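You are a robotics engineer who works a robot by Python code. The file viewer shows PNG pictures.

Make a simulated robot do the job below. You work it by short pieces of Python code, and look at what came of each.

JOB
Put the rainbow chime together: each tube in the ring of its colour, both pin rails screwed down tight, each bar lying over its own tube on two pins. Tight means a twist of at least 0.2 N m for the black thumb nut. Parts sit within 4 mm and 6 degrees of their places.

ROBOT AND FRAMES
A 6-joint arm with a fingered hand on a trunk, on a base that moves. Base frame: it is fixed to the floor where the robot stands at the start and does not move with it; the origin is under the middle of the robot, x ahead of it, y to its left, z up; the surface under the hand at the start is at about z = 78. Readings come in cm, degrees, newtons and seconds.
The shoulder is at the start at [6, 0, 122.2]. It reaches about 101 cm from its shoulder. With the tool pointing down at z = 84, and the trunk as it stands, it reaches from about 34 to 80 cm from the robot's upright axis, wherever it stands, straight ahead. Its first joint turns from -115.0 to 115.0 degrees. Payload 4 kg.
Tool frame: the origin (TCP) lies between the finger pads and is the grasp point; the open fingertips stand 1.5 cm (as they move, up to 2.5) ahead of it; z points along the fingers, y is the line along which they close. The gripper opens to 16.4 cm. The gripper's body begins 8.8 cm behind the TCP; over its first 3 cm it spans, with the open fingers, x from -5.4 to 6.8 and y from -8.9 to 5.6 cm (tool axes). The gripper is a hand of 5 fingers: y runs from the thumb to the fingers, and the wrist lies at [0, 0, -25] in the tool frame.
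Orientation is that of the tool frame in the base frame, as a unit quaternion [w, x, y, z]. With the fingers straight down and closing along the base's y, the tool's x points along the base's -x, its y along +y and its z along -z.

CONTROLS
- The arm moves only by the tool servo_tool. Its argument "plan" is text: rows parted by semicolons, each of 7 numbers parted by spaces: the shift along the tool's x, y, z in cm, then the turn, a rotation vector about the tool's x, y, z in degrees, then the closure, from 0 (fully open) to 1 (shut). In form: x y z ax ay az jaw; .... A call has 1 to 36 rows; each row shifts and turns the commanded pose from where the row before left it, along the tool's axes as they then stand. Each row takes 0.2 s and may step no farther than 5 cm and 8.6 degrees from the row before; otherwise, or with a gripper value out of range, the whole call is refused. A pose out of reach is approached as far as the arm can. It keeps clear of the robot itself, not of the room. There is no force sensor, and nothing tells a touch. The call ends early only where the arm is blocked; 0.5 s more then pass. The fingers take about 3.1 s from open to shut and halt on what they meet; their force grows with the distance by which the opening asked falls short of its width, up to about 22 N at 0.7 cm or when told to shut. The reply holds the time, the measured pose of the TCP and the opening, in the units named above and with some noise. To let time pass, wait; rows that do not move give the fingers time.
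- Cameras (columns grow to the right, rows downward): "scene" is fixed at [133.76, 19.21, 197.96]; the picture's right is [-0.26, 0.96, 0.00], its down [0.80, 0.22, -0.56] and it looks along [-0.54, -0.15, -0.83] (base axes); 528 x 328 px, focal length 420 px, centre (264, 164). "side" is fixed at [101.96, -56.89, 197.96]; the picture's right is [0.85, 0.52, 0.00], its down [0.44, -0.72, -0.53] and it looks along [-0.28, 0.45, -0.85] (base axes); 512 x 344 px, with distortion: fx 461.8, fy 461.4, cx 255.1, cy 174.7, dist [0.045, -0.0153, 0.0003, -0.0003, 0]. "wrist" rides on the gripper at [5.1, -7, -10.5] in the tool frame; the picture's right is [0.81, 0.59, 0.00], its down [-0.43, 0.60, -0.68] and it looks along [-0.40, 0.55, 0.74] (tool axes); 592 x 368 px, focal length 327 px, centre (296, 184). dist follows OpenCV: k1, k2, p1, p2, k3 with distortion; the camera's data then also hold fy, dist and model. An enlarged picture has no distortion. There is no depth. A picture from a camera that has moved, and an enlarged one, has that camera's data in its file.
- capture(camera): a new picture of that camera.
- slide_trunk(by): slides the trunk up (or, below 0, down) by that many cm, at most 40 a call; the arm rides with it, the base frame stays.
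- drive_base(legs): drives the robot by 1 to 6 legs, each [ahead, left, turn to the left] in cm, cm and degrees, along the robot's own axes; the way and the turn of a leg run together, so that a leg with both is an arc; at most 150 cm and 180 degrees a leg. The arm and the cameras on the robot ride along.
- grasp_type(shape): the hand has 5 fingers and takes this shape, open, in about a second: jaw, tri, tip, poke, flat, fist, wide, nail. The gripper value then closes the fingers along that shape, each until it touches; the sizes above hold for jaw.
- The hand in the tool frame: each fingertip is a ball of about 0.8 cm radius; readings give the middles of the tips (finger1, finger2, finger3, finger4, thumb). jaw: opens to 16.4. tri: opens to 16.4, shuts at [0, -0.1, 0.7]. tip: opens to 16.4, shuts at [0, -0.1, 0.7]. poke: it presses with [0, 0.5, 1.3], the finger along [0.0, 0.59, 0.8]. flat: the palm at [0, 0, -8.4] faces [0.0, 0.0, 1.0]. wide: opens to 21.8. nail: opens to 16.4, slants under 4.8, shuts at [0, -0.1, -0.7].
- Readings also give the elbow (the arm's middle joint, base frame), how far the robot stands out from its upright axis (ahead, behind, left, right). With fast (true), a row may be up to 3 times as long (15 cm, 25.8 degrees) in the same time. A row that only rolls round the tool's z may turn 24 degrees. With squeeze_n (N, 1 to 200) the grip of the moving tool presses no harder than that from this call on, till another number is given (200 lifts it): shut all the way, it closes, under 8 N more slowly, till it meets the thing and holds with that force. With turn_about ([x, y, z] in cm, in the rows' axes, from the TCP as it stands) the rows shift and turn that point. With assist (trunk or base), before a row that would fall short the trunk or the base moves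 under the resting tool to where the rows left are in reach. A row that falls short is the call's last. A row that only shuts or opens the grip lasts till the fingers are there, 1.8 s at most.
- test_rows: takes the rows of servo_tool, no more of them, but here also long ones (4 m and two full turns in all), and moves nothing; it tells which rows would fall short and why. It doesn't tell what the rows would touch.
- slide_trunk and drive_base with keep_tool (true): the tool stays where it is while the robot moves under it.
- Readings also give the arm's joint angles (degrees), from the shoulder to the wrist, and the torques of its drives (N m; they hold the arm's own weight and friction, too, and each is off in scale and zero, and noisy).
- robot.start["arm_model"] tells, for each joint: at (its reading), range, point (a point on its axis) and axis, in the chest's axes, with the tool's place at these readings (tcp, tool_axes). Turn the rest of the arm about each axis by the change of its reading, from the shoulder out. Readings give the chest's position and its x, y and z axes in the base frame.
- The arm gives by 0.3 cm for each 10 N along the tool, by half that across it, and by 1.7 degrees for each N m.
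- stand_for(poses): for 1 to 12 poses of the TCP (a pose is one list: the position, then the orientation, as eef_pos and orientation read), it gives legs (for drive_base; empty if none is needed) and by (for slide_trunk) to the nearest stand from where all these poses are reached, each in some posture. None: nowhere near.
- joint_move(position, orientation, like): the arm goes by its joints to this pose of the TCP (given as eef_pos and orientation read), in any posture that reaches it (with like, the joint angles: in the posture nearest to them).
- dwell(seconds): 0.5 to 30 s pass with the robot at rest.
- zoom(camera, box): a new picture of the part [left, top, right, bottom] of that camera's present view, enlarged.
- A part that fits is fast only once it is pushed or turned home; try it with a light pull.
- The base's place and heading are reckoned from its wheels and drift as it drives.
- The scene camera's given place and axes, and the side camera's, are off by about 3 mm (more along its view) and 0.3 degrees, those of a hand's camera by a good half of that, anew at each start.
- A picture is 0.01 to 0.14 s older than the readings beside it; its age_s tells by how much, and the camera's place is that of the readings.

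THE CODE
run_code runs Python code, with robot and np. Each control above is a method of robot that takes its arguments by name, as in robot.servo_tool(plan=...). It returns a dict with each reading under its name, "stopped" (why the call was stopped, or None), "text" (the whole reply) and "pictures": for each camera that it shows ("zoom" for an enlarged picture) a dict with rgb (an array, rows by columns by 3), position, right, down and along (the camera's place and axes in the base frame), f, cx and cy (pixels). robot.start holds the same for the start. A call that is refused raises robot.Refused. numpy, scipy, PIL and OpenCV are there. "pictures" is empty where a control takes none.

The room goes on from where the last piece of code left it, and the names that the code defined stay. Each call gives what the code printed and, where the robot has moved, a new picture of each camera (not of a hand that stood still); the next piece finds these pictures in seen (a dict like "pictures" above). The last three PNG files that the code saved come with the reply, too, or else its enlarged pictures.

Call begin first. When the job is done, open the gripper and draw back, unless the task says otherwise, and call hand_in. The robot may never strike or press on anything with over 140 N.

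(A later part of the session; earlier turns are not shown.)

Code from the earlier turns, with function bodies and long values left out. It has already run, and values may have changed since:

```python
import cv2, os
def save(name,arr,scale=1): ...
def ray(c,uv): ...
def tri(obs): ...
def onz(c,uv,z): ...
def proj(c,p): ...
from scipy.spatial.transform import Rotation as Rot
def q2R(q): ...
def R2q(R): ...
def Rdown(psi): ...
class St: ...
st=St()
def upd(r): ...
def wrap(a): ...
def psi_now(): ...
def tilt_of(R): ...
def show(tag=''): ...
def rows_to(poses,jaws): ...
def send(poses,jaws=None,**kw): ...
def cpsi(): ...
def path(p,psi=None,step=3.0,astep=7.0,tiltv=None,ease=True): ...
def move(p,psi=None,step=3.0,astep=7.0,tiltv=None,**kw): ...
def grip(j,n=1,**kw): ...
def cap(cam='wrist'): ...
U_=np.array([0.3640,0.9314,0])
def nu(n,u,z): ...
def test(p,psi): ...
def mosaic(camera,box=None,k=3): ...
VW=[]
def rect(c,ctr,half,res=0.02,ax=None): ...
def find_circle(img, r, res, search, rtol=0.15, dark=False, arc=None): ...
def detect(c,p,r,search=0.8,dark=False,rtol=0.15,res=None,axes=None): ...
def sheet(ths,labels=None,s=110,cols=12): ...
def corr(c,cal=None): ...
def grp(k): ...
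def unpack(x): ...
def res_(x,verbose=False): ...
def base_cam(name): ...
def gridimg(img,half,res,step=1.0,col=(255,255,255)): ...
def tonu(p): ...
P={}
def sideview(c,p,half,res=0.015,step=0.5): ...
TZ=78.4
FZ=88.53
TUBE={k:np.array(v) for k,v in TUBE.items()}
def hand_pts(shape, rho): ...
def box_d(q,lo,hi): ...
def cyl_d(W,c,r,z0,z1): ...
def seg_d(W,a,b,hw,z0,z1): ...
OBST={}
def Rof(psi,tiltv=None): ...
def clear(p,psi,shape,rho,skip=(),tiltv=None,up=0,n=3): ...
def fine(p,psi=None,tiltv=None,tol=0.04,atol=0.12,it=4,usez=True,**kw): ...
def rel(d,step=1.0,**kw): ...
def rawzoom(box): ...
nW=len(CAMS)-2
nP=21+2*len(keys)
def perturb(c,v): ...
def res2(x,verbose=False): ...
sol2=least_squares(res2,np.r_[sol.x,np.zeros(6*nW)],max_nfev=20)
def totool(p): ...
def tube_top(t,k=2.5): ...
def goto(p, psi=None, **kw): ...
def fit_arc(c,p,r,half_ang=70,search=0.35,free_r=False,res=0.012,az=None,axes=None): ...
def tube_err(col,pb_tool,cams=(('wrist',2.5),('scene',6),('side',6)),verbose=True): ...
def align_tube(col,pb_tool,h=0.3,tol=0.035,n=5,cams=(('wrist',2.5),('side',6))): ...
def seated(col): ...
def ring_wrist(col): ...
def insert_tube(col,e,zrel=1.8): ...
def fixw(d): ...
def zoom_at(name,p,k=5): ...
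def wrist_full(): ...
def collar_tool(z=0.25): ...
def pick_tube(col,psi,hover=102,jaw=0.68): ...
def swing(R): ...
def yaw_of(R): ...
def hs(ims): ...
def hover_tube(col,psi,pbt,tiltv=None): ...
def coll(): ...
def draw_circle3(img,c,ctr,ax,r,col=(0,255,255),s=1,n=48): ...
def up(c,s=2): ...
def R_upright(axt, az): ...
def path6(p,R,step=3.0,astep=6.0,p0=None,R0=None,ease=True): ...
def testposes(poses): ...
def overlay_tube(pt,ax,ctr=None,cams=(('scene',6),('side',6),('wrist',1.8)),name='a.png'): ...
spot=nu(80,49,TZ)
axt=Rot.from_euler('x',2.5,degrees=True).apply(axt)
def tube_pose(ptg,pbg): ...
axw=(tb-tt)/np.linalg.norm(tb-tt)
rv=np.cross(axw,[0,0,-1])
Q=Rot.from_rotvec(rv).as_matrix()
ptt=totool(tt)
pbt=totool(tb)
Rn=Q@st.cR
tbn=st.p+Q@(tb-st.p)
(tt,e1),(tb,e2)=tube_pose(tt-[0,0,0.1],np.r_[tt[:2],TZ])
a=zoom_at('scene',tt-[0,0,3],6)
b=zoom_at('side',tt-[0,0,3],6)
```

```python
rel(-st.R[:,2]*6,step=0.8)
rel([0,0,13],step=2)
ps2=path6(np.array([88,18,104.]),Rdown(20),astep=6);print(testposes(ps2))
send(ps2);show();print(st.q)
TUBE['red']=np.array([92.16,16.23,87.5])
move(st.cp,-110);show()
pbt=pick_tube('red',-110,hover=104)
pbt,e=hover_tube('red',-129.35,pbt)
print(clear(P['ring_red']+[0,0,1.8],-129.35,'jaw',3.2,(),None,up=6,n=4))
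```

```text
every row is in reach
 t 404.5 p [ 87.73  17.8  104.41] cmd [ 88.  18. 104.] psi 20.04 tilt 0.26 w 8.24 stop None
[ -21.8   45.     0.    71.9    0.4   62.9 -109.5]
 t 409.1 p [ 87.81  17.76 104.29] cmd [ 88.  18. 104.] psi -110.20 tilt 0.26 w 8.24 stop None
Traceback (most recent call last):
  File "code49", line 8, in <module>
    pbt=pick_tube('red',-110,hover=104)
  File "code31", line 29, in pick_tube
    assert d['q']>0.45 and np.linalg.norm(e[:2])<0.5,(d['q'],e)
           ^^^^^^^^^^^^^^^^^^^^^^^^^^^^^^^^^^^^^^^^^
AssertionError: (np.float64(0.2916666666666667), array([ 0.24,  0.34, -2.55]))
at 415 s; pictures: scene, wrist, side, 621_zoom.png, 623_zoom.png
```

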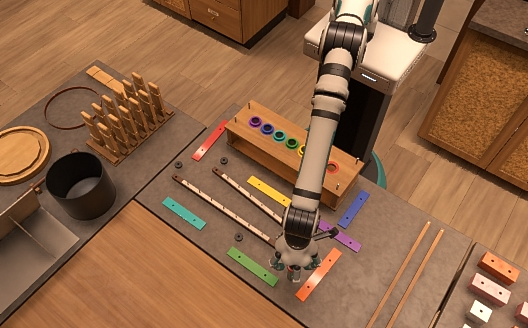

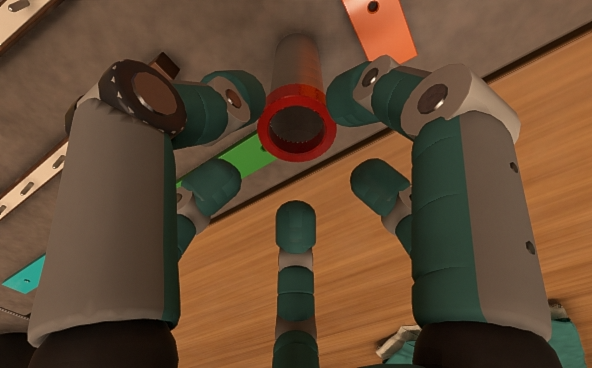

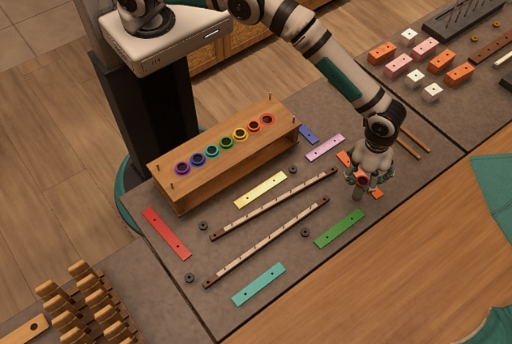

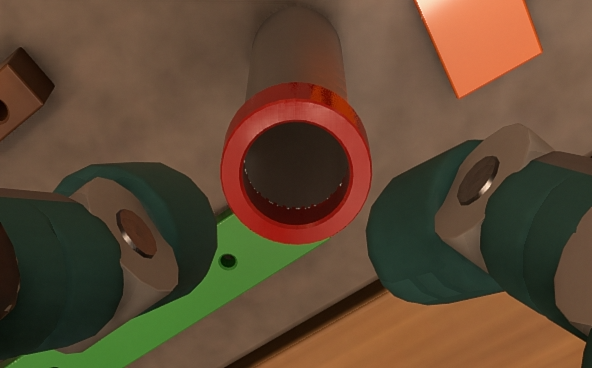

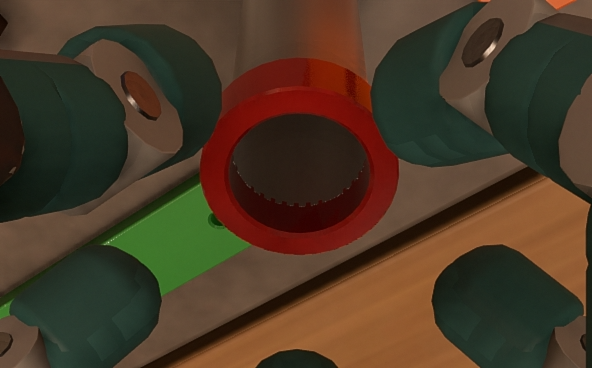

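```python
t=TUBE['red']
def tube_top(t,k=2.5):
    c=zoom_at('wrist',t,k);d=detect(c,t,1.38,0.5,True,0.12);d2=detect(c,t,1.38,0.5,False,0.1)
    return (d if d['q']>=d2['q'] else d2),c
d,c=tube_top(t);e=d['p']-st.p;print(e,d['q'],d['r'])
assert d['q']>0.5 and np.linalg.norm(e[:2])<0.35
rel([e[0]*0.8,e[1]*0.8,e[2]+0.1],step=0.6)
d,c=tube_top(t);e=d['p']-st.p;print(e,d['q'],d['r'])
if np.linalg.norm(e[:2])>0.1 and d['q']>0.5: rel([e[0]*0.8,e[1]*0.8,0])
grip(1.0,squeeze_n=5);grip(1.0);print('w',st.r['gripper_width'])
Lb=st.p[2]-TZ
rel([0,0,1.6],step=0.4);move([st.cp[0],st.cp[1],FZ+Lb+6],step=2)
pbt,e=hover_tube('red',-129.35,np.array([0,0,Lb]))
print(clear(P['ring_red']+[0,0,1.8],-129.35,'jaw',3.2,(),None,up=6,n=4))
```

```text
[-0.13  0.21 -2.55] 0.9722222222222222 1.3357349519709933
[-0.08  0.15 -0.1 ] 1.0 1.3224409569009994
w 2.72
   wrist [-0.11 -0.25  1.08] 0.92 1.0
   scene [-0.06 -0.28  1.08] 0.87 1.0
   side [-0.09 -0.31  1.08] 0.92 0.98
err [-0.11 -0.27  1.02]
bottom in tool [-0.1   0.09  9.2 ]
err [ 0.01 -0.06  0.63] 1.0
err [0.01 0.16 0.4 ] 1.0
err [-0.08 -0.07  0.16] 1.0
err [ 0.06 -0.04  0.24] 1.0
[(0.25, 'top', 'f12'), (0.28, 't_orange', 'f42'), (0.93, 'endL', 'f12'), (3.05, 'studfarL', 'f21')]
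at 430 s; pictures: scene, wrist, side, a.png, b.png
```

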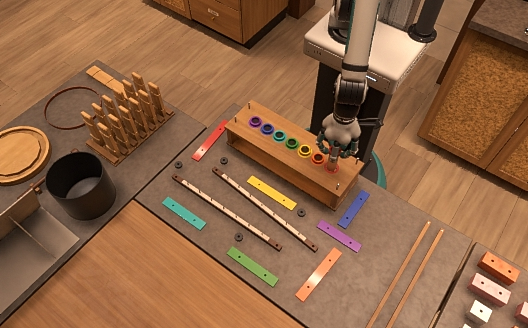

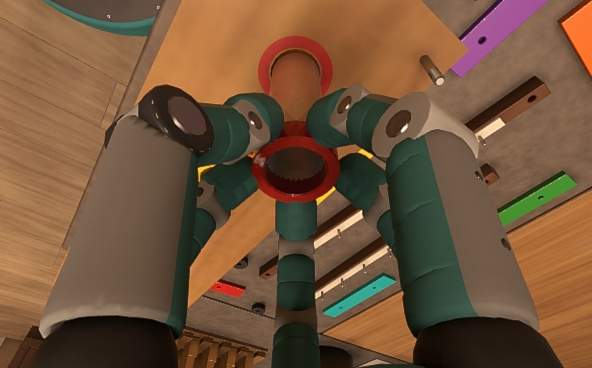

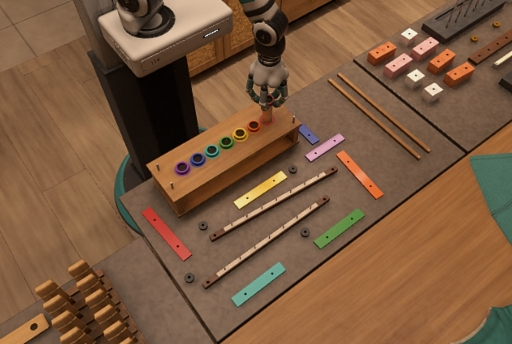

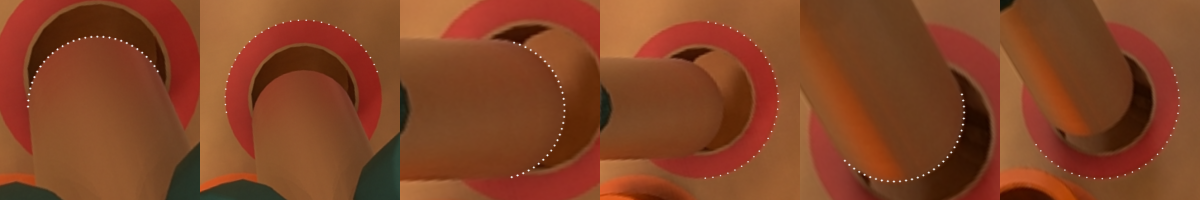

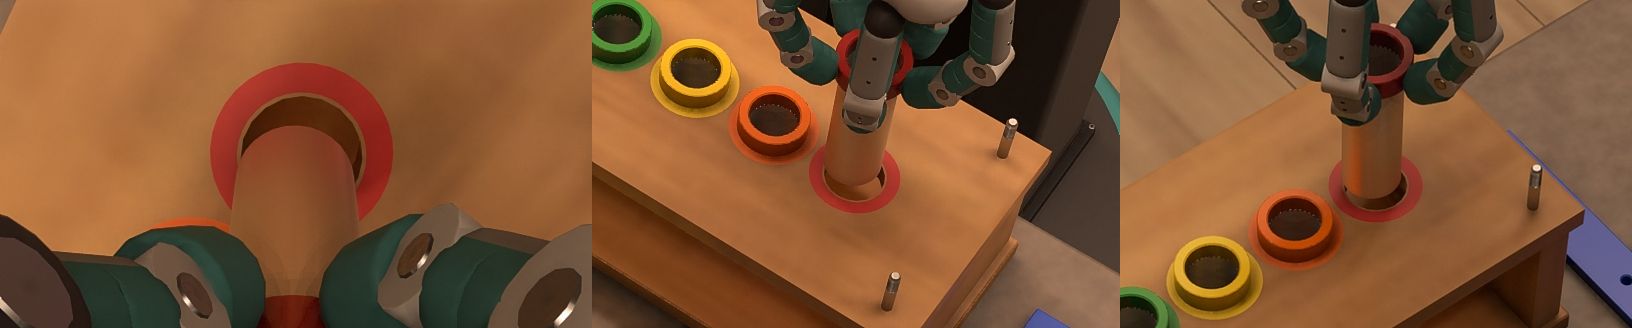

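```python
def collar_tool(z=0.25):
    c=zoom_at('wrist',st.p+st.R@np.array([0,0,z]),2.5);p=st.p+st.R@np.array([0,0,z]);d=detect(c,p,1.34,0.7,False,0.08,axes=(st.R[:,0],-st.R[:,1]))
    return totool(d['p']),round(d['r'],3),round(d['q'],2)
insert_tube('red',e)
move(nu(58,44,100),-200)
im=seated('red')
c=zoom_at('wrist',P['studb_farL']+[0,0,1.5],6)
c2=zoom_at('scene',P['studb_nearR']+[0,0,1.5],12)
save('a.png',im,1.2);save('b.png',hs([c['rgb'],c2['rgb']]),1.4)
```

```text
(array([-0.22,  0.24,  0.25]), np.float64(1.352), np.float64(0.93))
(array([-0.22,  0.24,  0.25]), np.float64(1.352), np.float64(0.93)) [-0.24, -9.46, 0.12, -6.95, 0.0, -0.03, -0.02]
(array([-0.22,  0.24,  0.25]), np.float64(1.352), np.float64(0.96)) [-0.24, -9.42, 0.17, -6.7, -0.07, 0.1, -0.07]
 t 434.7 p [58.56 20.64 90.35] cmd [58.9  20.77 90.01] psi -129.59 tilt 0.11 w 2.88 stop None
[0.53, -11.4, 0.2, -5.31, -0.13, -0.15, -0.09]
red top rel ring [ 0.24 -0.56  1.96] 0.13
at 443 s; pictures: scene, wrist, side, a.png, b.png
```

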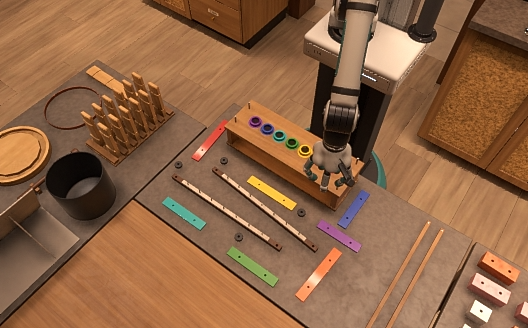

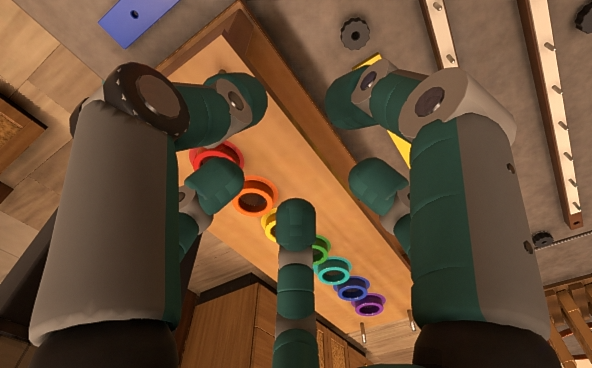

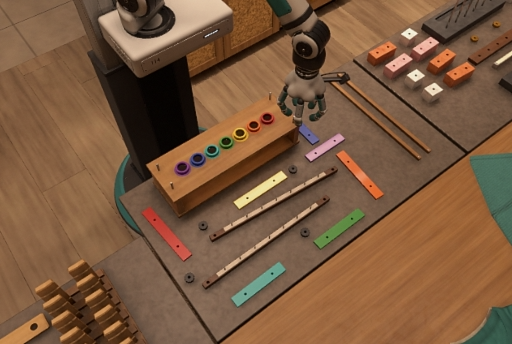

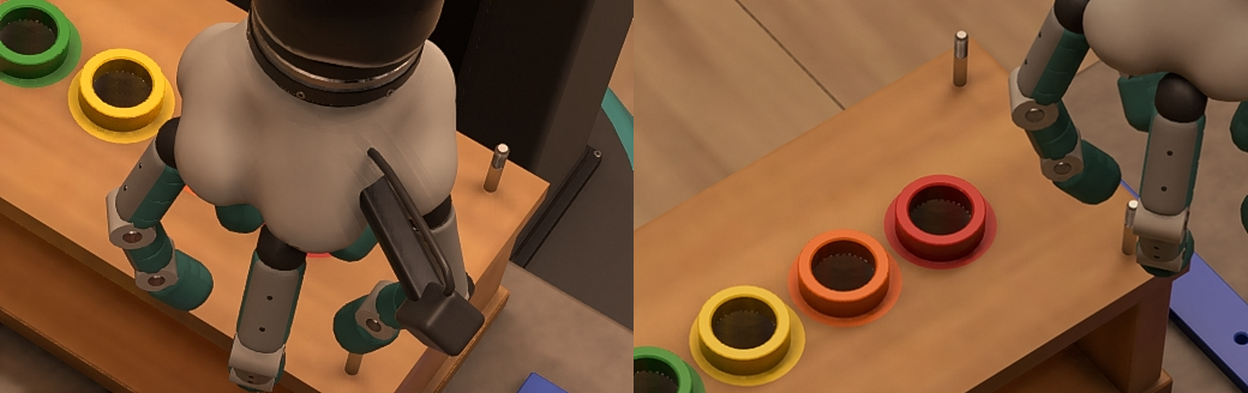

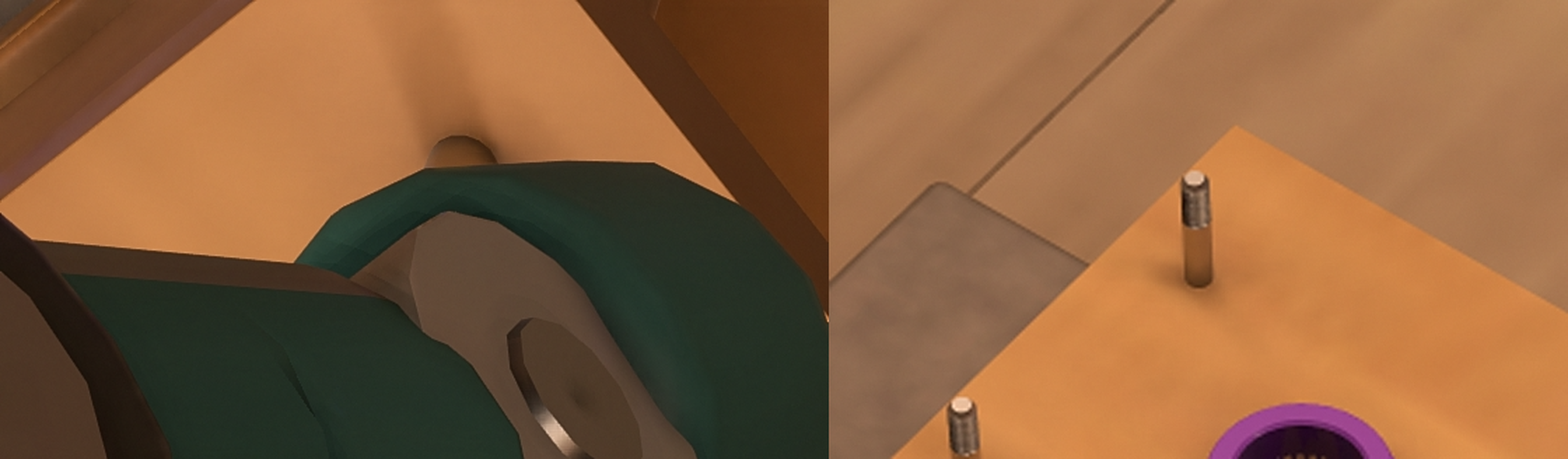

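```python
OBST['t_red']=lambda W:cyl_d(W,P['ring_red'],1.9,FZ,FZ+1.2)
move(nu(70,62,104),-110)
def bright_spot(c,p,half=0.6,res=0.01,r=0.17):
    img=rect(c,p,half,res);g=cv2.GaussianBlur(img.astype(np.float32).mean(-1),(0,0),r/res*0.5)
    i=np.unravel_index(g.argmax(),g.shape);g0=img.astype(np.float32).mean(-1)
    n=img.shape[0];c0=(n-1)/2;Y,X=np.mgrid[:n,:n]
    x,y=i[1],i[0]
    for it in range(3):
        m=np.hypot(X-x,Y-y)<r/res*1.5
        thr=(np.percentile(g0[m],90)+np.percentile(g0[m],15))/2
        w=m&(g0>thr);x,y=X[w].mean(),Y[w].mean()
    t=img.copy();cv2.circle(t,(int(x*16),int(y*16)),int(r/res*16),(0,255,255),1,cv2.LINE_AA,4)
    pw=np.asarray(p)+np.array([(x-c0)*res,-(y-c0)*res,0]);return dict(p=pw,uv=proj(c,pw),th=t)
STUD={};ths=[]
for k in('nearR','farR','nearL','farL'):
    p=P['studb_'+k].copy();p[2]=91.55;ob=[]
    for nm in('scene','side'):
        c=zoom_at(nm,p,6);d=bright_spot(c,p);ob.append((c,d['uv']));ths.append(d['th'])
    STUD[k],e=tri(ob);print(k,STUD[k],e,tonu(STUD[k]))
print(np.linalg.norm(STUD['nearR']-STUD['nearL']),np.linalg.norm(STUD['farR']-STUD['farL']))
def hole3(p,r,search=0.5,k=6,ths=None,cams=('scene','side'),rtol=0.12):
    ob=[];qs=[]
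    for nm in cams:
        c=zoom_at(nm,p,k);d=detect(c,p,r,search,True,rtol,res=0.01);ob.append((c,d['uv']));qs.append((round(d['r'],2),round(d['q'],2)))
        if ths is not None: ths.append(d['th'])
    q,e=tri(ob);return q,e,qs
for k in('railA_R','railA_L','railB_R','railB_L'):
    q,e,qs=hole3(P[k],0.38,ths=ths);print(k,q,round(e,3),qs,q-P[k]);P[k]=q
save('a.png',sheet(ths,None,170,8))
a,b=P['railA_R'],P['railA_L'];m=(a+b)/2;azr=np.degrees(np.arctan2(*(b-a)[1::-1]));print(azr,m,np.linalg.norm(b-a))
print(clear(np.r_[m[:2],TZ+1.55],azr-180,'tri',2.3,('railA',),up=5,n=4))
sm=(STUD['nearR']+STUD['nearL'])/2;azs=np.degrees(np.arctan2(*(STUD['nearL']-STUD['nearR'])[1::-1]));print(azs)
print(clear(np.r_[sm[:2],FZ+1.7],azs-180,'tri',2.1,(),up=5,n=4))
for z in(90,93,94,95,96): print(z,test(np.r_[sm[:2],z],azs-180)[:110])
```

```text
nearR [ 41.96 -11.08  91.53] 0.0028885885853882657 [43.12  4.95 91.53]
farR [ 48.9  -13.84  91.54] 0.003111936191650138 [50.58  4.91 91.54]
nearL [55.25 27.74 91.53] 0.005226885556651501 [41.37 45.95 91.53]
farL [65.99 23.45 91.54] 0.010962554476082582 [52.92 45.86 91.54]
41.03131201960609 41.02343146150157
railA_R [ 63.82 -16.53  79.78] 0.008 [(np.float64(0.37), np.float64(0.9)), (np.float64(0.38), np.float64(0.9))] [-0.01 -0.02 -0.09]
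railA_L [82.05 20.24 79.82] 0.013 [(np.float64(0.37), np.float64(0.79)), (np.float64(0.38), np.float64(0.92))] [ 0.02  0.02 -0.13]
railB_R [ 69.87 -28.57  79.81] 0.012 [(np.float64(0.37), np.float64(0.89)), (np.float64(0.39), np.float64(0.76))] [ 0.   -0.02 -0.06]
railB_L [84.63  9.72 79.81] 0.002 [(np.float64(0.38), np.float64(0.83)), (np.float64(0.38), np.float64(0.92))] [ 0.03  0.01 -0.06]
63.619275805151965 [72.93  1.86 79.8 ] 41.04040027446358
[(1.34, 'b_yellow', 'f42'), (1.37, 'nut3', 'f12'), (2.42, 'railB', 'f21'), (4.02, 'top', 'cam')]
71.09769018370304
[(0.15, 'top', 'f22'), (0.35, 't_green', 'f32'), (1.58, 't_yellow', 'f21'), (1.65, 't_teal', 'f31')]
90 would fall short: row 1 (row 1: joint 3 at its end (1 is at the shoulder); short by 1.7 cm and 0.0 degrees; th
93 would fall short: row 1 (row 1: joint 3 at its end (1 is at the shoulder); short by 2.4 cm and 0.0 degrees; th
94 would fall short: row 1 (row 1: joint 3 at its end (1 is at the shoulder); short by 2.4 cm and 0.0 degrees; th
95 would fall short: row 1 (row 1: joint 3 at its end (1 is at the shoulder); short by 2.5 cm and 0.0 degrees; th
96 would fall short: row 1 (row 1: joint 3 at its end (1 is at the shoulder); short by 2.5 cm and 0.0 degrees; th
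at 447 s; pictures: scene, wrist, side, a.png
```

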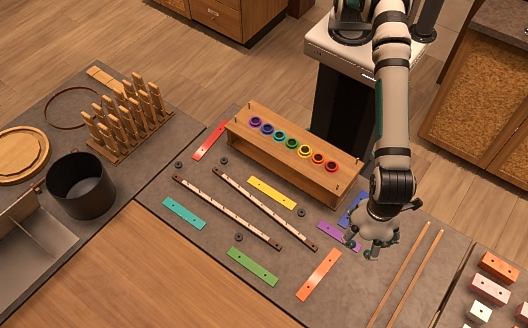

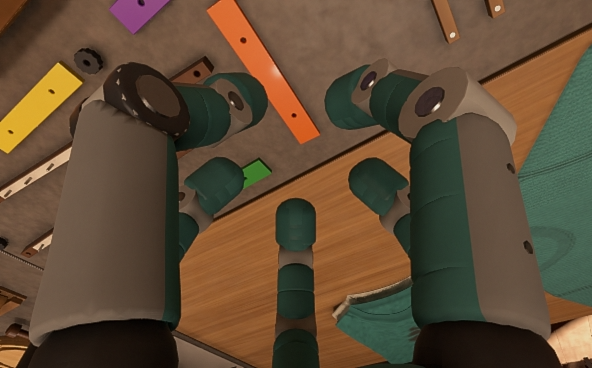

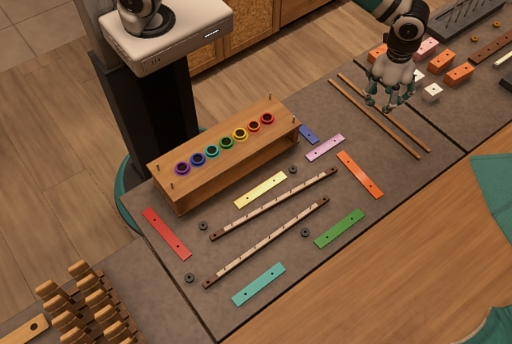

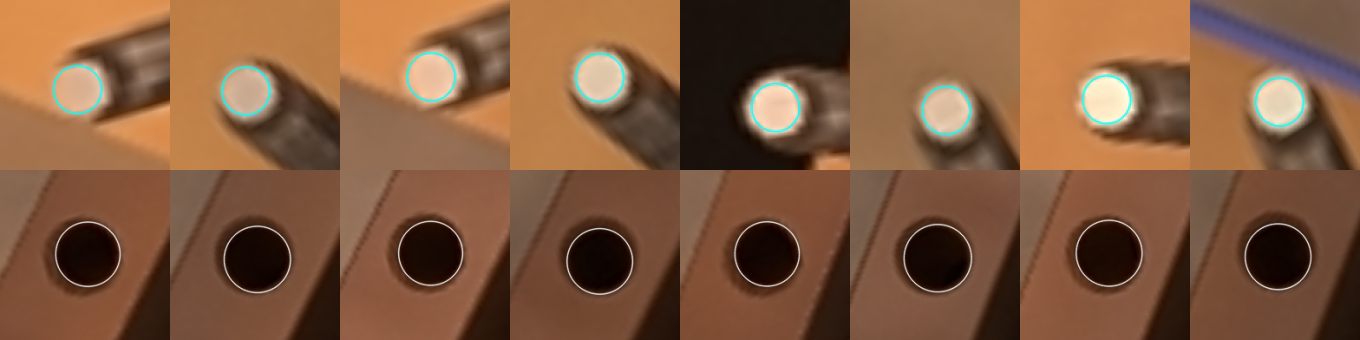

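```python
b0=st.cp-st.p
r=upd(robot.slide_trunk(by=14));st.cp=st.cp+np.array([0,0,14.]);show()
for z in(90,94,97): print(z,test(np.r_[sm[:2],z],azs-180)[:110])
print(test(np.r_[m[:2],80],azr-180)[:110])
upd(robot.grasp_type(shape='tri'));st.jaw=0.0
grip(0.8)
move(np.r_[m[:2],100],azr-180);show()
goto(np.r_[m[:2],TZ+6],azr-180,step=2);show();print(st.r['fingertips'])
def rail_edges(c,ctr,az,z,half=3.0,w=0.8,xs=None):
    ex=np.array([np.cos(np.radians(az)),np.sin(np.radians(az)),0]);ey=np.array([-ex[1],ex[0],0])
    return gridimg(rect(c,np.r_[ctr[:2],z],half,0.01,(ex,ey)),half,0.01,0.5)
c=zoom_at('wrist',m,2.2)
save('a.png',hs([rail_edges(c,m,azr,79.95),cv2.resize(c['rgb'],None,fx=601/368,fy=601/368)]))
```

```text
t 449.2 p [ 87.61  32.08 118.11] cmd [ 87.77  32.27 118.  ] psi -110.04 tilt 0.00 w 4.84 stop None
90 every row is in reach | fingertips at the last pose, as now bent (base frame): [[48.4, 11.4, 89.5], [51.6, 9.2
94 every row is in reach | fingertips at the last pose, as now bent (base frame): [[48.4, 11.4, 93.5], [51.6, 9.1
97 every row is in reach | fingertips at the last pose, as now bent (base frame): [[48.4, 11.4, 96.5], [51.6, 9.1
every row is in reach | fingertips at the last pose, as now bent (base frame): [[73.2, 4.9, 79.5], [76.0, 2.2,
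 t 456.9 p [ 72.6    1.6  100.06] cmd [ 72.93   1.86 100.  ] psi -116.50 tilt 0.00 w 3.29 stop None
 t 459.2 p [72.89  2.03 84.36] cmd [73.27  2.11 84.34] psi -116.50 tilt 0.00 w 3.29 stop None
[[11.37, -3.68, -1.08], [1.37, 2.05, 0.65], [-1.38, 2.04, 0.6], [-11.08, -3.57, -0.95], [0.04, -2.4, 0.57]]
at 459 s; pictures: scene, wrist, side, a.png
```

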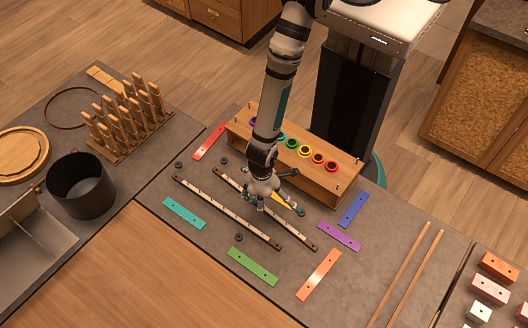

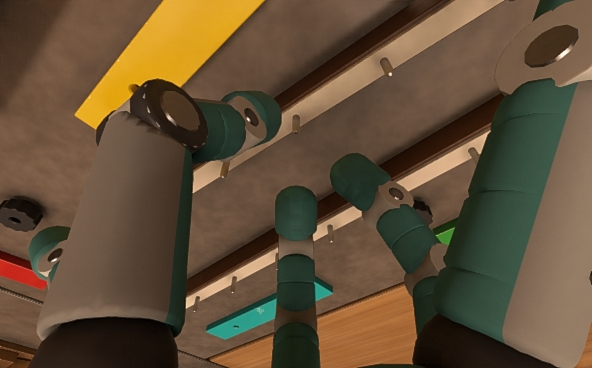

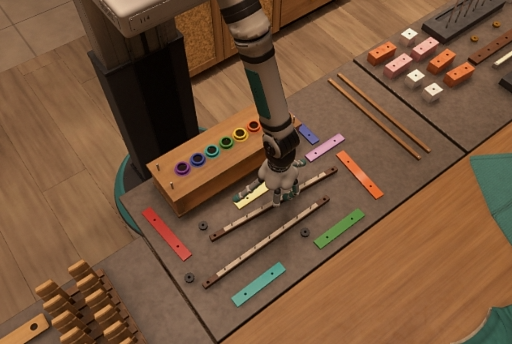

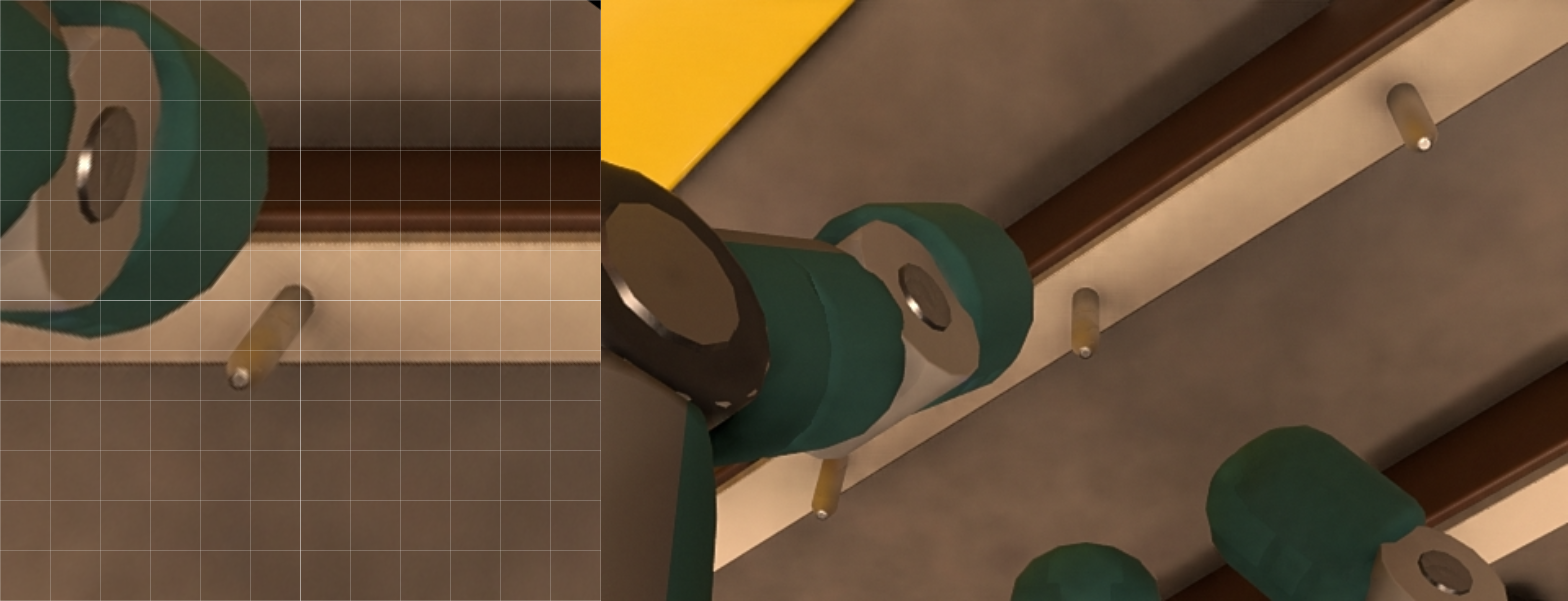

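```python
def face(c,ctr,ex,half=1.5,res=0.005): return gridimg(rect(c,ctr,half,res,(ex,np.array([0,0,1.]))),half,res,0.2)
VWc=[corr(v) for v in VW];pv=sol2.x[nP:].reshape(nW,6);VWc=[perturb(c,v) for c,v in zip(VWc,pv)]
def unit(v): return np.asarray(v,float)/np.linalg.norm(v)
ims=[]
eb=unit(P['railB_L']-P['railB_R']);eb[2]=0;nb=np.array([eb[1],-eb[0],0])
ey=unit(P['b_yellow1']-P['b_yellow0']);ny=np.array([ey[1],-ey[0],0])
# top views for widths
ims.append(gridimg(rect(VWc[4],np.r_[P['railB_L'][:2],79.88],1.5,0.005,(eb,-nb)),1.5,0.005,0.2))
ims.append(face(VWc[3],np.r_[P['railB_L'][:2],79.0]-nb*0.8,eb))
ims.append(gridimg(rect(VWc[7],np.r_[P['b_yellow1'][:2],78.88],1.8,0.006,(ey,-ny)),1.8,0.006,0.2))
save('a.png',hs(ims))
et=unit(P['b_teal1']-P['b_teal0']);nt=np.array([et[1],-et[0],0])
ims=[face(VWc[7],np.r_[P['b_yellow1'][:2],78.6]+ny*1.4,-ey),face(VWc[3],np.r_[P['b_teal1'][:2],78.6]-nt*1.4,et),gridimg(rect(VWc[3],np.r_[P['b_teal1'][:2],78.88],1.8,0.006,(et,-nt)),1.8,0.006,0.2)]
save('b.png',hs(ims))
```

```text
at 459 s; pictures: a.png, b.png
```

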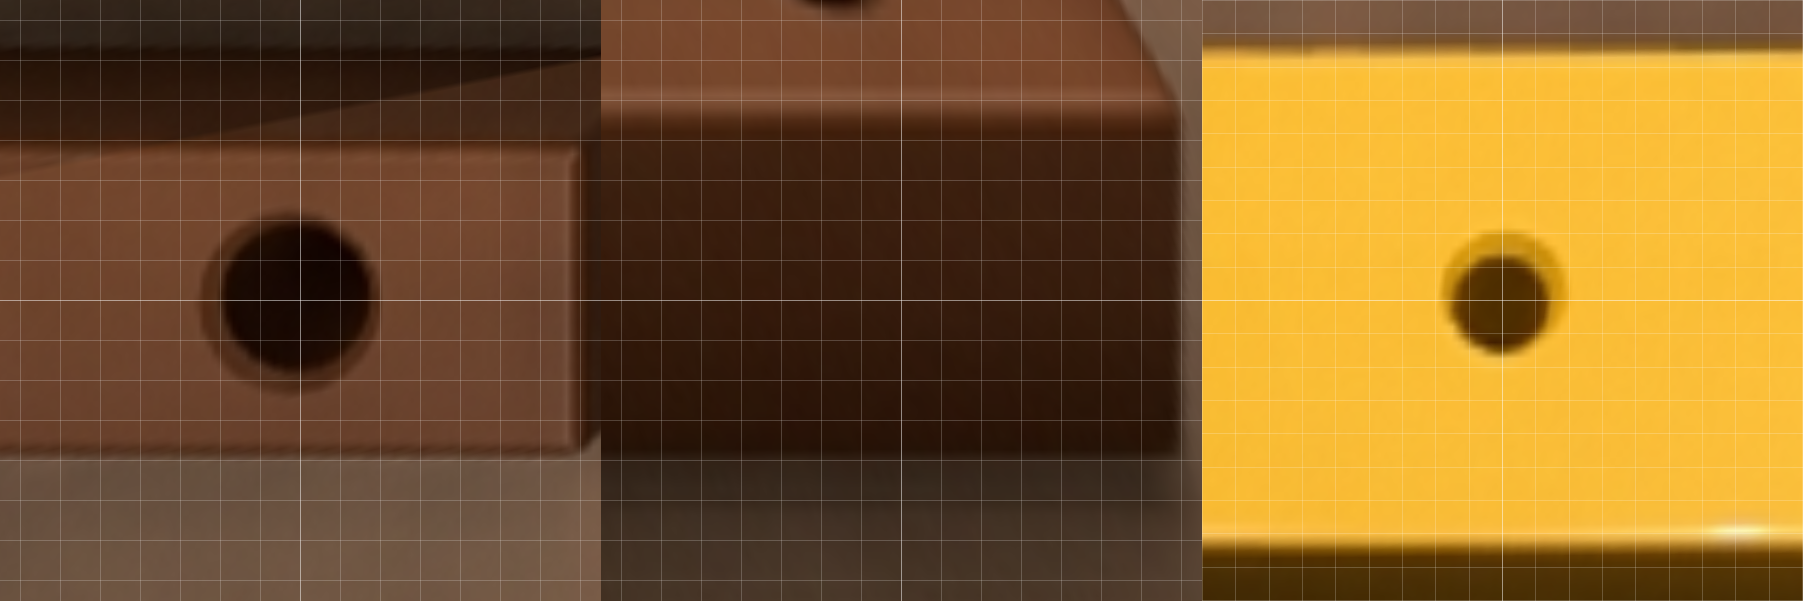

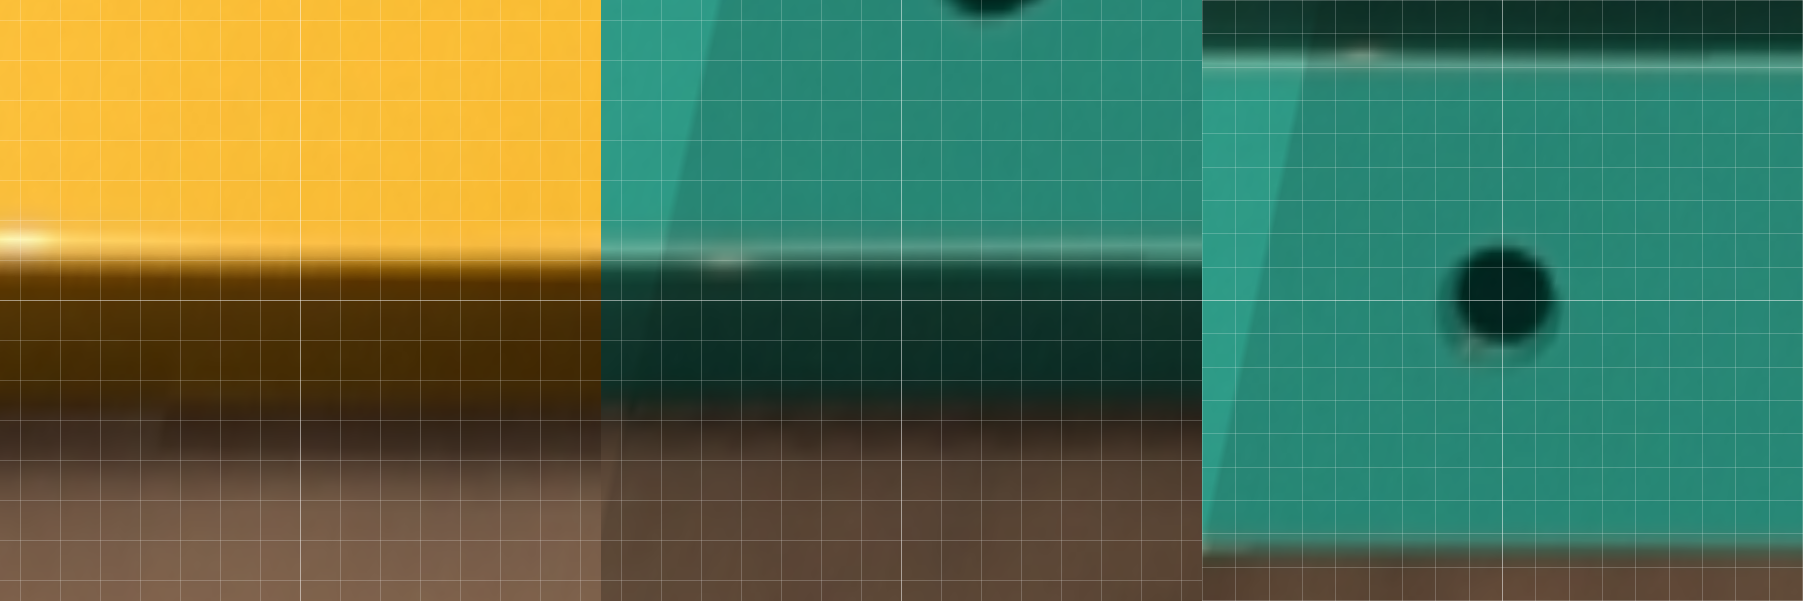

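```python
TB=78.15
def pick_rail(m,psi):
    R=Rdown(psi);tp=np.r_[m[:2],TB+1.75]+R[:,1]*0.1
    goto(tp+[0,0,2.6],psi,step=1);rel(np.r_[(tp-st.p)[:2]*0.8,tp[2]-st.p[2]],step=0.5);show();print(tp-st.p,st.r['joint torques'])
    e=tp-st.p
    if np.linalg.norm(e)>0.15: rel(e*0.8)
    grip(1.0,squeeze_n=7);grip(1.0,n=3,squeeze_n=16);print('w',st.r['gripper_width'],st.r['fingertips'])
def rail_holes(ht,search=0.6):
    ths=[];out=[]
    for h in ht:
        q,e,qs=hole3(st.p+st.R@h,0.38,search,ths=ths);out.append(q);print('  hole',q,round(e,3),[(float(a),float(b)) for a,b in qs])
    save('a.png',sheet(ths,None,170,8))
    return out
pick_rail(m,azr-180)
ht=[totool(P['railA_R']),totool(P['railA_L'])]
rel([0,0,0.8],step=0.2);rel([0,0,1.5],step=0.5);show()
H=rail_holes(ht,0.9);print([totool(h) for h in H],ht)
```

```text
t 461.4 p [72.86  1.74 79.96] cmd [73.16  1.98 79.76] psi -116.50 tilt 0.00 w 3.29 stop None
[ 0.16  0.07 -0.06] [0.12, -17.91, -0.07, -5.01, 0.11, 0.02, -0.06]
w 1.67 [[9.87, -3.24, 0.09], [0.65, 1.22, 0.59], [-0.83, 1.24, 0.48], [-9.5, -3.06, 0.36], [-0.01, -1.51, 0.68]]
 t 466.4 p [73.04  1.85 82.18] cmd [73.29  2.04 82.01] psi -116.50 tilt 0.11 w 1.52 stop None
  hole [ 63.51 -16.53  81.95] 0.004 [(0.37, 0.96), (0.38, 0.88)]
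  hole [81.98 20.11 82.18] 0.0 [(0.37, 0.82), (0.38, 0.88)]
[array([-20.7 ,  -0.33,   0.19]), array([20.33, -0.15,  0.04])] [array([-20.61,  -0.11,   0.09]), array([20.43, -0.19,  0.05])]
at 466 s; pictures: scene, wrist, side, a.png
```

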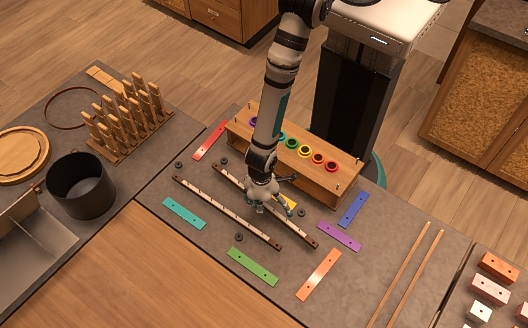

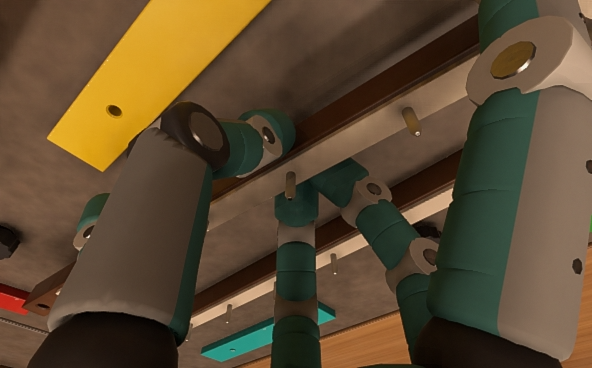

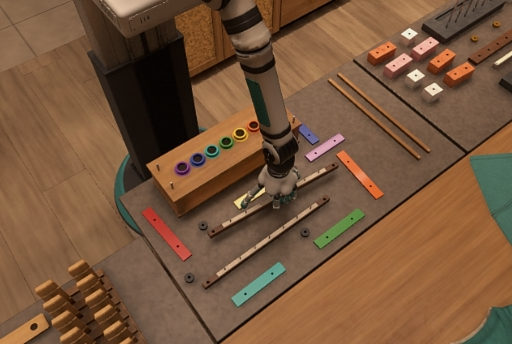

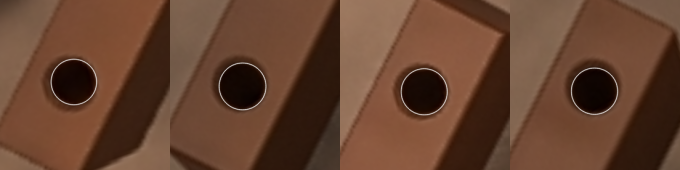

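```python
ht=[totool(h) for h in H]
def rigid_fix(H,T):
    # rotation (no roll about the line) and shift that take the points H to T
    a=unit(H[1]-H[0]);b=unit(T[1]-T[0]);Q=Rot.from_rotvec(np.cross(a,b)).as_matrix()
    mh=(H[0]+H[1])/2;mt=(T[0]+T[1])/2
    pn=mt+Q@(st.p-mh)
    return pn-st.p,Q
def align_rail(ht,S,h,n=4,tol=0.07,search=0.6):
    T=[s+[0,0,1.65+h] for s in S]
    for i in range(n+1):
        H=rail_holes(ht,search);ht=[totool(x) for x in H]
        er=[x-t for x,t in zip(H,T)];print('err',er[0],er[1])
        if (max(np.linalg.norm(e[:2]) for e in er)<tol and max(abs(e[2]) for e in er)<0.15) or i==n: break
        d,Q=rigid_fix(H,T);assert np.linalg.norm(d)<2.5
        send(path6(st.cp+d*np.array([0.85,0.85,1]),Rot.from_rotvec(Rot.from_matrix(Q).as_rotvec()*0.9).as_matrix()@st.cR,step=0.5));upd(robot.dwell(seconds=0.5))
    return ht,er
move(np.r_[st.cp[:2],97],step=1.5)
S=[STUD['nearR'],STUD['nearL']]
move(np.r_[sm[:2]+[0.3,0.1],97],azs-180,step=2);show()
goto(np.r_[sm[:2],91.53+1.75+1.3],step=1);upd(robot.dwell(seconds=0.5));show()
ht,er=align_rail(ht,S,1.0,n=1,search=0.9)
ht,er=align_rail(ht,S,0.3,n=3)
print(ht,st.r['fingertips'])
```

```text
t 473.4 p [48.54  8.39 97.02] cmd [48.91  8.43 97.  ] psi -109.12 tilt 0.00 w 1.47 stop None
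 t 475.2 p [48.69  8.31 94.72] cmd [48.98  8.37 94.56] psi -109.12 tilt 0.00 w 1.47 stop None
  hole [ 41.82 -11.12  94.63] 0.014 [(0.37, 0.9), (0.37, 1.0)]
  hole [55.   27.72 94.86] 0.012 [(0.37, 1.0), (0.37, 0.96)]
err [-0.14 -0.04  0.45] [-0.26 -0.01  0.68]
  hole [ 42.01 -11.14  94.28] 0.006 [(0.37, 0.99), (0.38, 1.0)]
  hole [55.28 27.68 94.08] 0.012 [(0.37, 1.0), (0.37, 0.99)]
err [ 0.04 -0.06  0.1 ] [ 0.02 -0.06 -0.1 ]
  hole [ 42.01 -11.13  94.3 ] 0.009 [(0.37, 0.97), (0.37, 0.97)]
  hole [55.28 27.68 94.08] 0.01 [(0.37, 0.97), (0.37, 1.0)]
err [ 0.05 -0.05  0.81] [ 0.03 -0.06  0.6 ]
  hole [ 41.93 -11.04  93.48] 0.006 [(0.37, 0.96), (0.37, 1.0)]
  hole [55.23 27.77 93.46] 0.008 [(0.37, 0.99), (0.37, 0.99)]
err [-0.03  0.05 -0.01] [-0.02  0.04 -0.02]
[array([-20.65,  -0.33,  -0.05]), array([20.37, -0.48, -0.03])] [[8.93, -2.88, 0.54], [0.89, 1.14, 0.57], [-0.96, 1.13, 0.62], [-8.89, -2.83, 0.5], [0.02, -1.47, 0.59]]
at 478 s; pictures: scene, wrist, side, a.png
```

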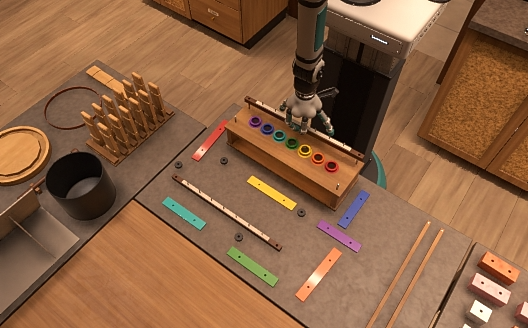

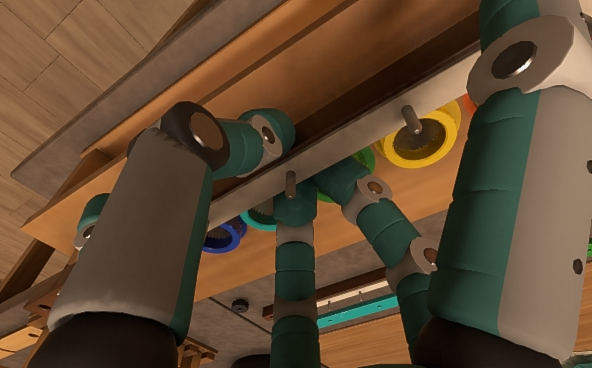

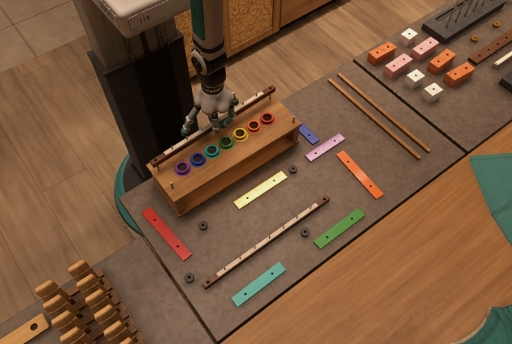

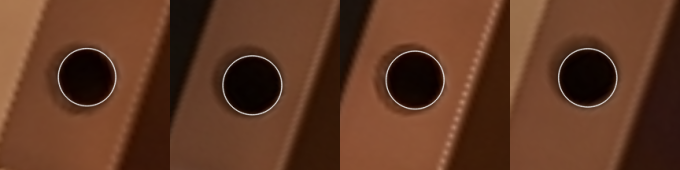

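```python
rel([0.02,-0.03,-0.9],step=0.2);upd(robot.dwell(seconds=0.5));print(st.r['joint torques'])
H=rail_holes(ht);print([h-s-[0,0,1.65] for h,s in zip(H,S)])
assert max(h[2]-91.53-1.65 for h in H)<-0.35
rel([0,0,-1.0],step=0.25);print(st.r['joint torques'],st.r['fingertips'])
print(clear(np.r_[sm[:2],FZ+1.95],azs-180,'tri',2.1,(),up=5,n=4))
ims=[zoom_at(nm,s,6)['rgb'] for s in S for nm in('scene','side')]
save('b.png',np.vstack([hs(ims[:2])[:328],hs(ims[2:])[:328]]))
```

```text
[-0.44, -11.74, 0.0, -0.36, 0.02, 0.11, -0.06]
  hole [ 41.96 -11.11  92.59] 0.007 [(0.37, 1.0), (0.38, 0.99)]
  hole [55.26 27.7  92.58] 0.006 [(0.37, 0.96), (0.37, 0.97)]
[array([-0.01, -0.03, -0.59]), array([ 0.  , -0.04, -0.6 ])]
[-0.51, -12.13, 0.32, 0.07, -0.05, 0.03, -0.04] [[8.93, -2.88, 0.54], [0.89, 1.14, 0.57], [-0.96, 1.13, 0.62], [-8.89, -2.83, 0.5], [0.02, -1.47, 0.59]]
[(0.4, 'top', 'f22'), (0.42, 't_green', 'f32'), (1.76, 't_yellow', 'f21'), (1.82, 't_teal', 'f31')]
at 481 s; pictures: scene, wrist, side, a.png, b.png
```

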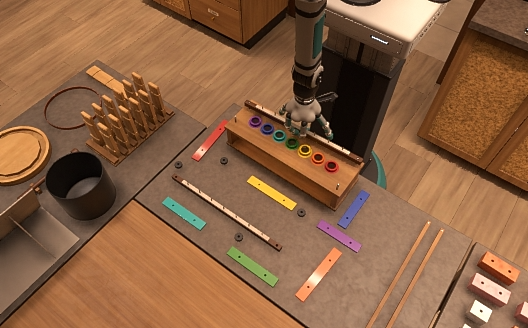

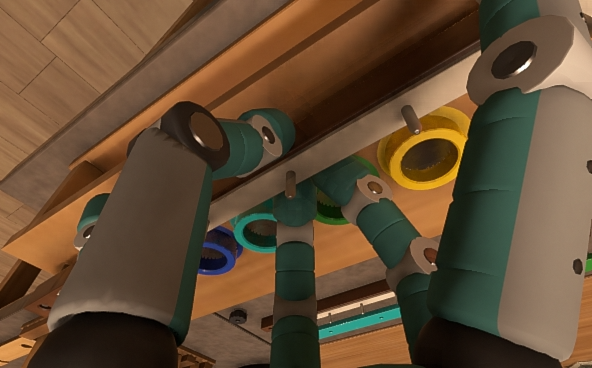

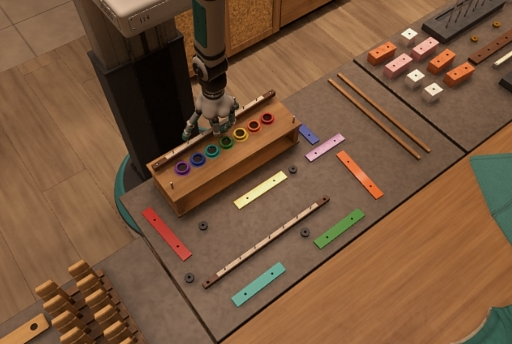

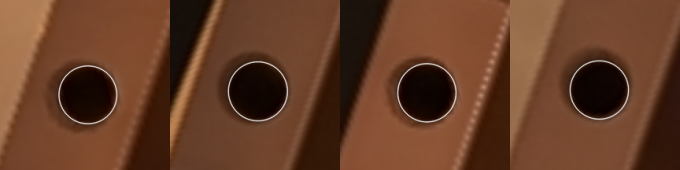

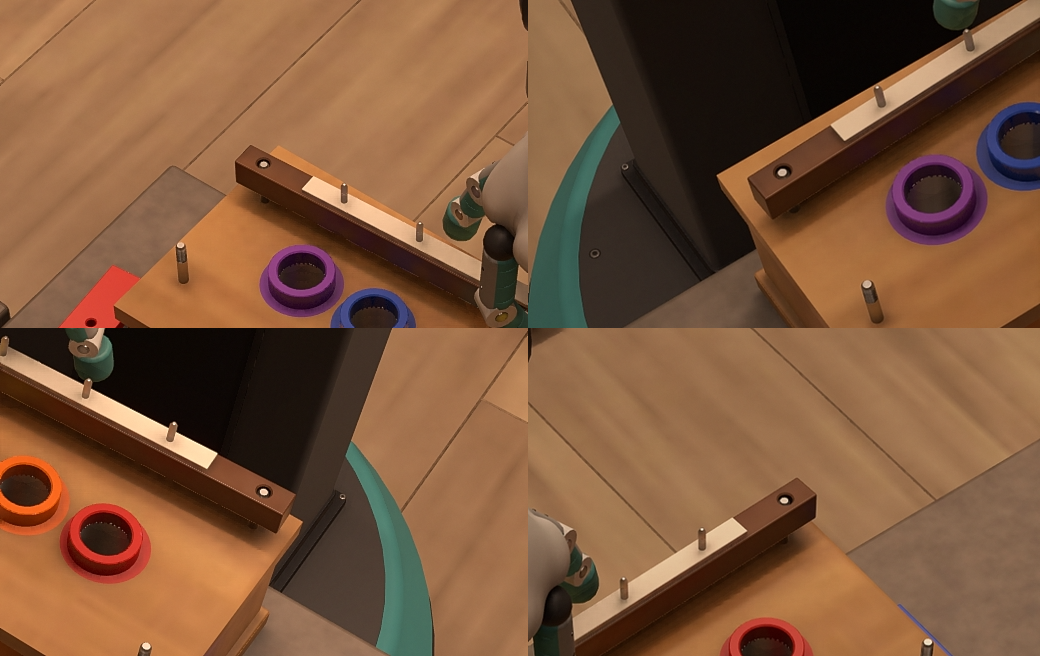

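```python
rel([0,0,-1.25],step=0.25);show();print(st.r['joint torques'],st.r['fingertips'])
grip(0.84);grip(0.84);print(st.r['fingertips']);rel([0,0,4],step=0.7);move(np.r_[st.cp[:2],99],step=2)
OBST['railA']=lambda W,a=STUD['nearR'],b=STUD['nearL']:seg_d(W,a+(a-b)/41*1.4,b+(b-a)/41*1.4,0.8,FZ,FZ+1.95)
a,b=P['railB_R'],P['railB_L'];m=(a+b)/2;azr=np.degrees(np.arctan2(*(b-a)[1::-1]));print(azr,m)
print(clear(np.r_[m[:2],TB+1.75],azr-180,'tri',2.4,('railB',),up=5,n=4))
grip(0.8)
move(np.r_[m[:2],99],azr-180);goto(np.r_[m[:2],TB+7],azr-180,step=2)
ims=[zoom_at(nm,s,6)['rgb'] for s in S for nm in('scene','side')]
save('b.png',np.vstack([hs(ims[:2])[:328],hs(ims[2:])[:328]]))
c=zoom_at('wrist',m,2.2);save('a.png',rail_edges(c,m,azr,80.05))
```

```text
t 482.6 p [49.02  8.37 90.28] cmd [49.13  8.41 90.14] psi -109.12 tilt 0.00 w 1.49 stop None
[0.01, -12.34, 0.34, -0.06, -0.11, -0.18, 0.02] [[8.93, -2.88, 0.54], [0.89, 1.14, 0.57], [-0.96, 1.13, 0.62], [-8.89, -2.83, 0.5], [0.02, -1.47, 0.59]]
[[11.28, -3.58, -1.06], [1.31, 1.74, 0.62], [-1.4, 1.7, 0.71], [-10.79, -3.52, -0.59], [-0.01, -2.12, 0.58]]
68.92907627040101 [77.25 -9.43 79.81]
[(3.46, 'b_teal', 'f31'), (5.09, 'nut4', 'f21'), (7.5, 'b_green', 'f20'), (7.82, 'b_yellow', 'th0')]
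at 494 s; pictures: scene, wrist, side, b.png, a.png
```

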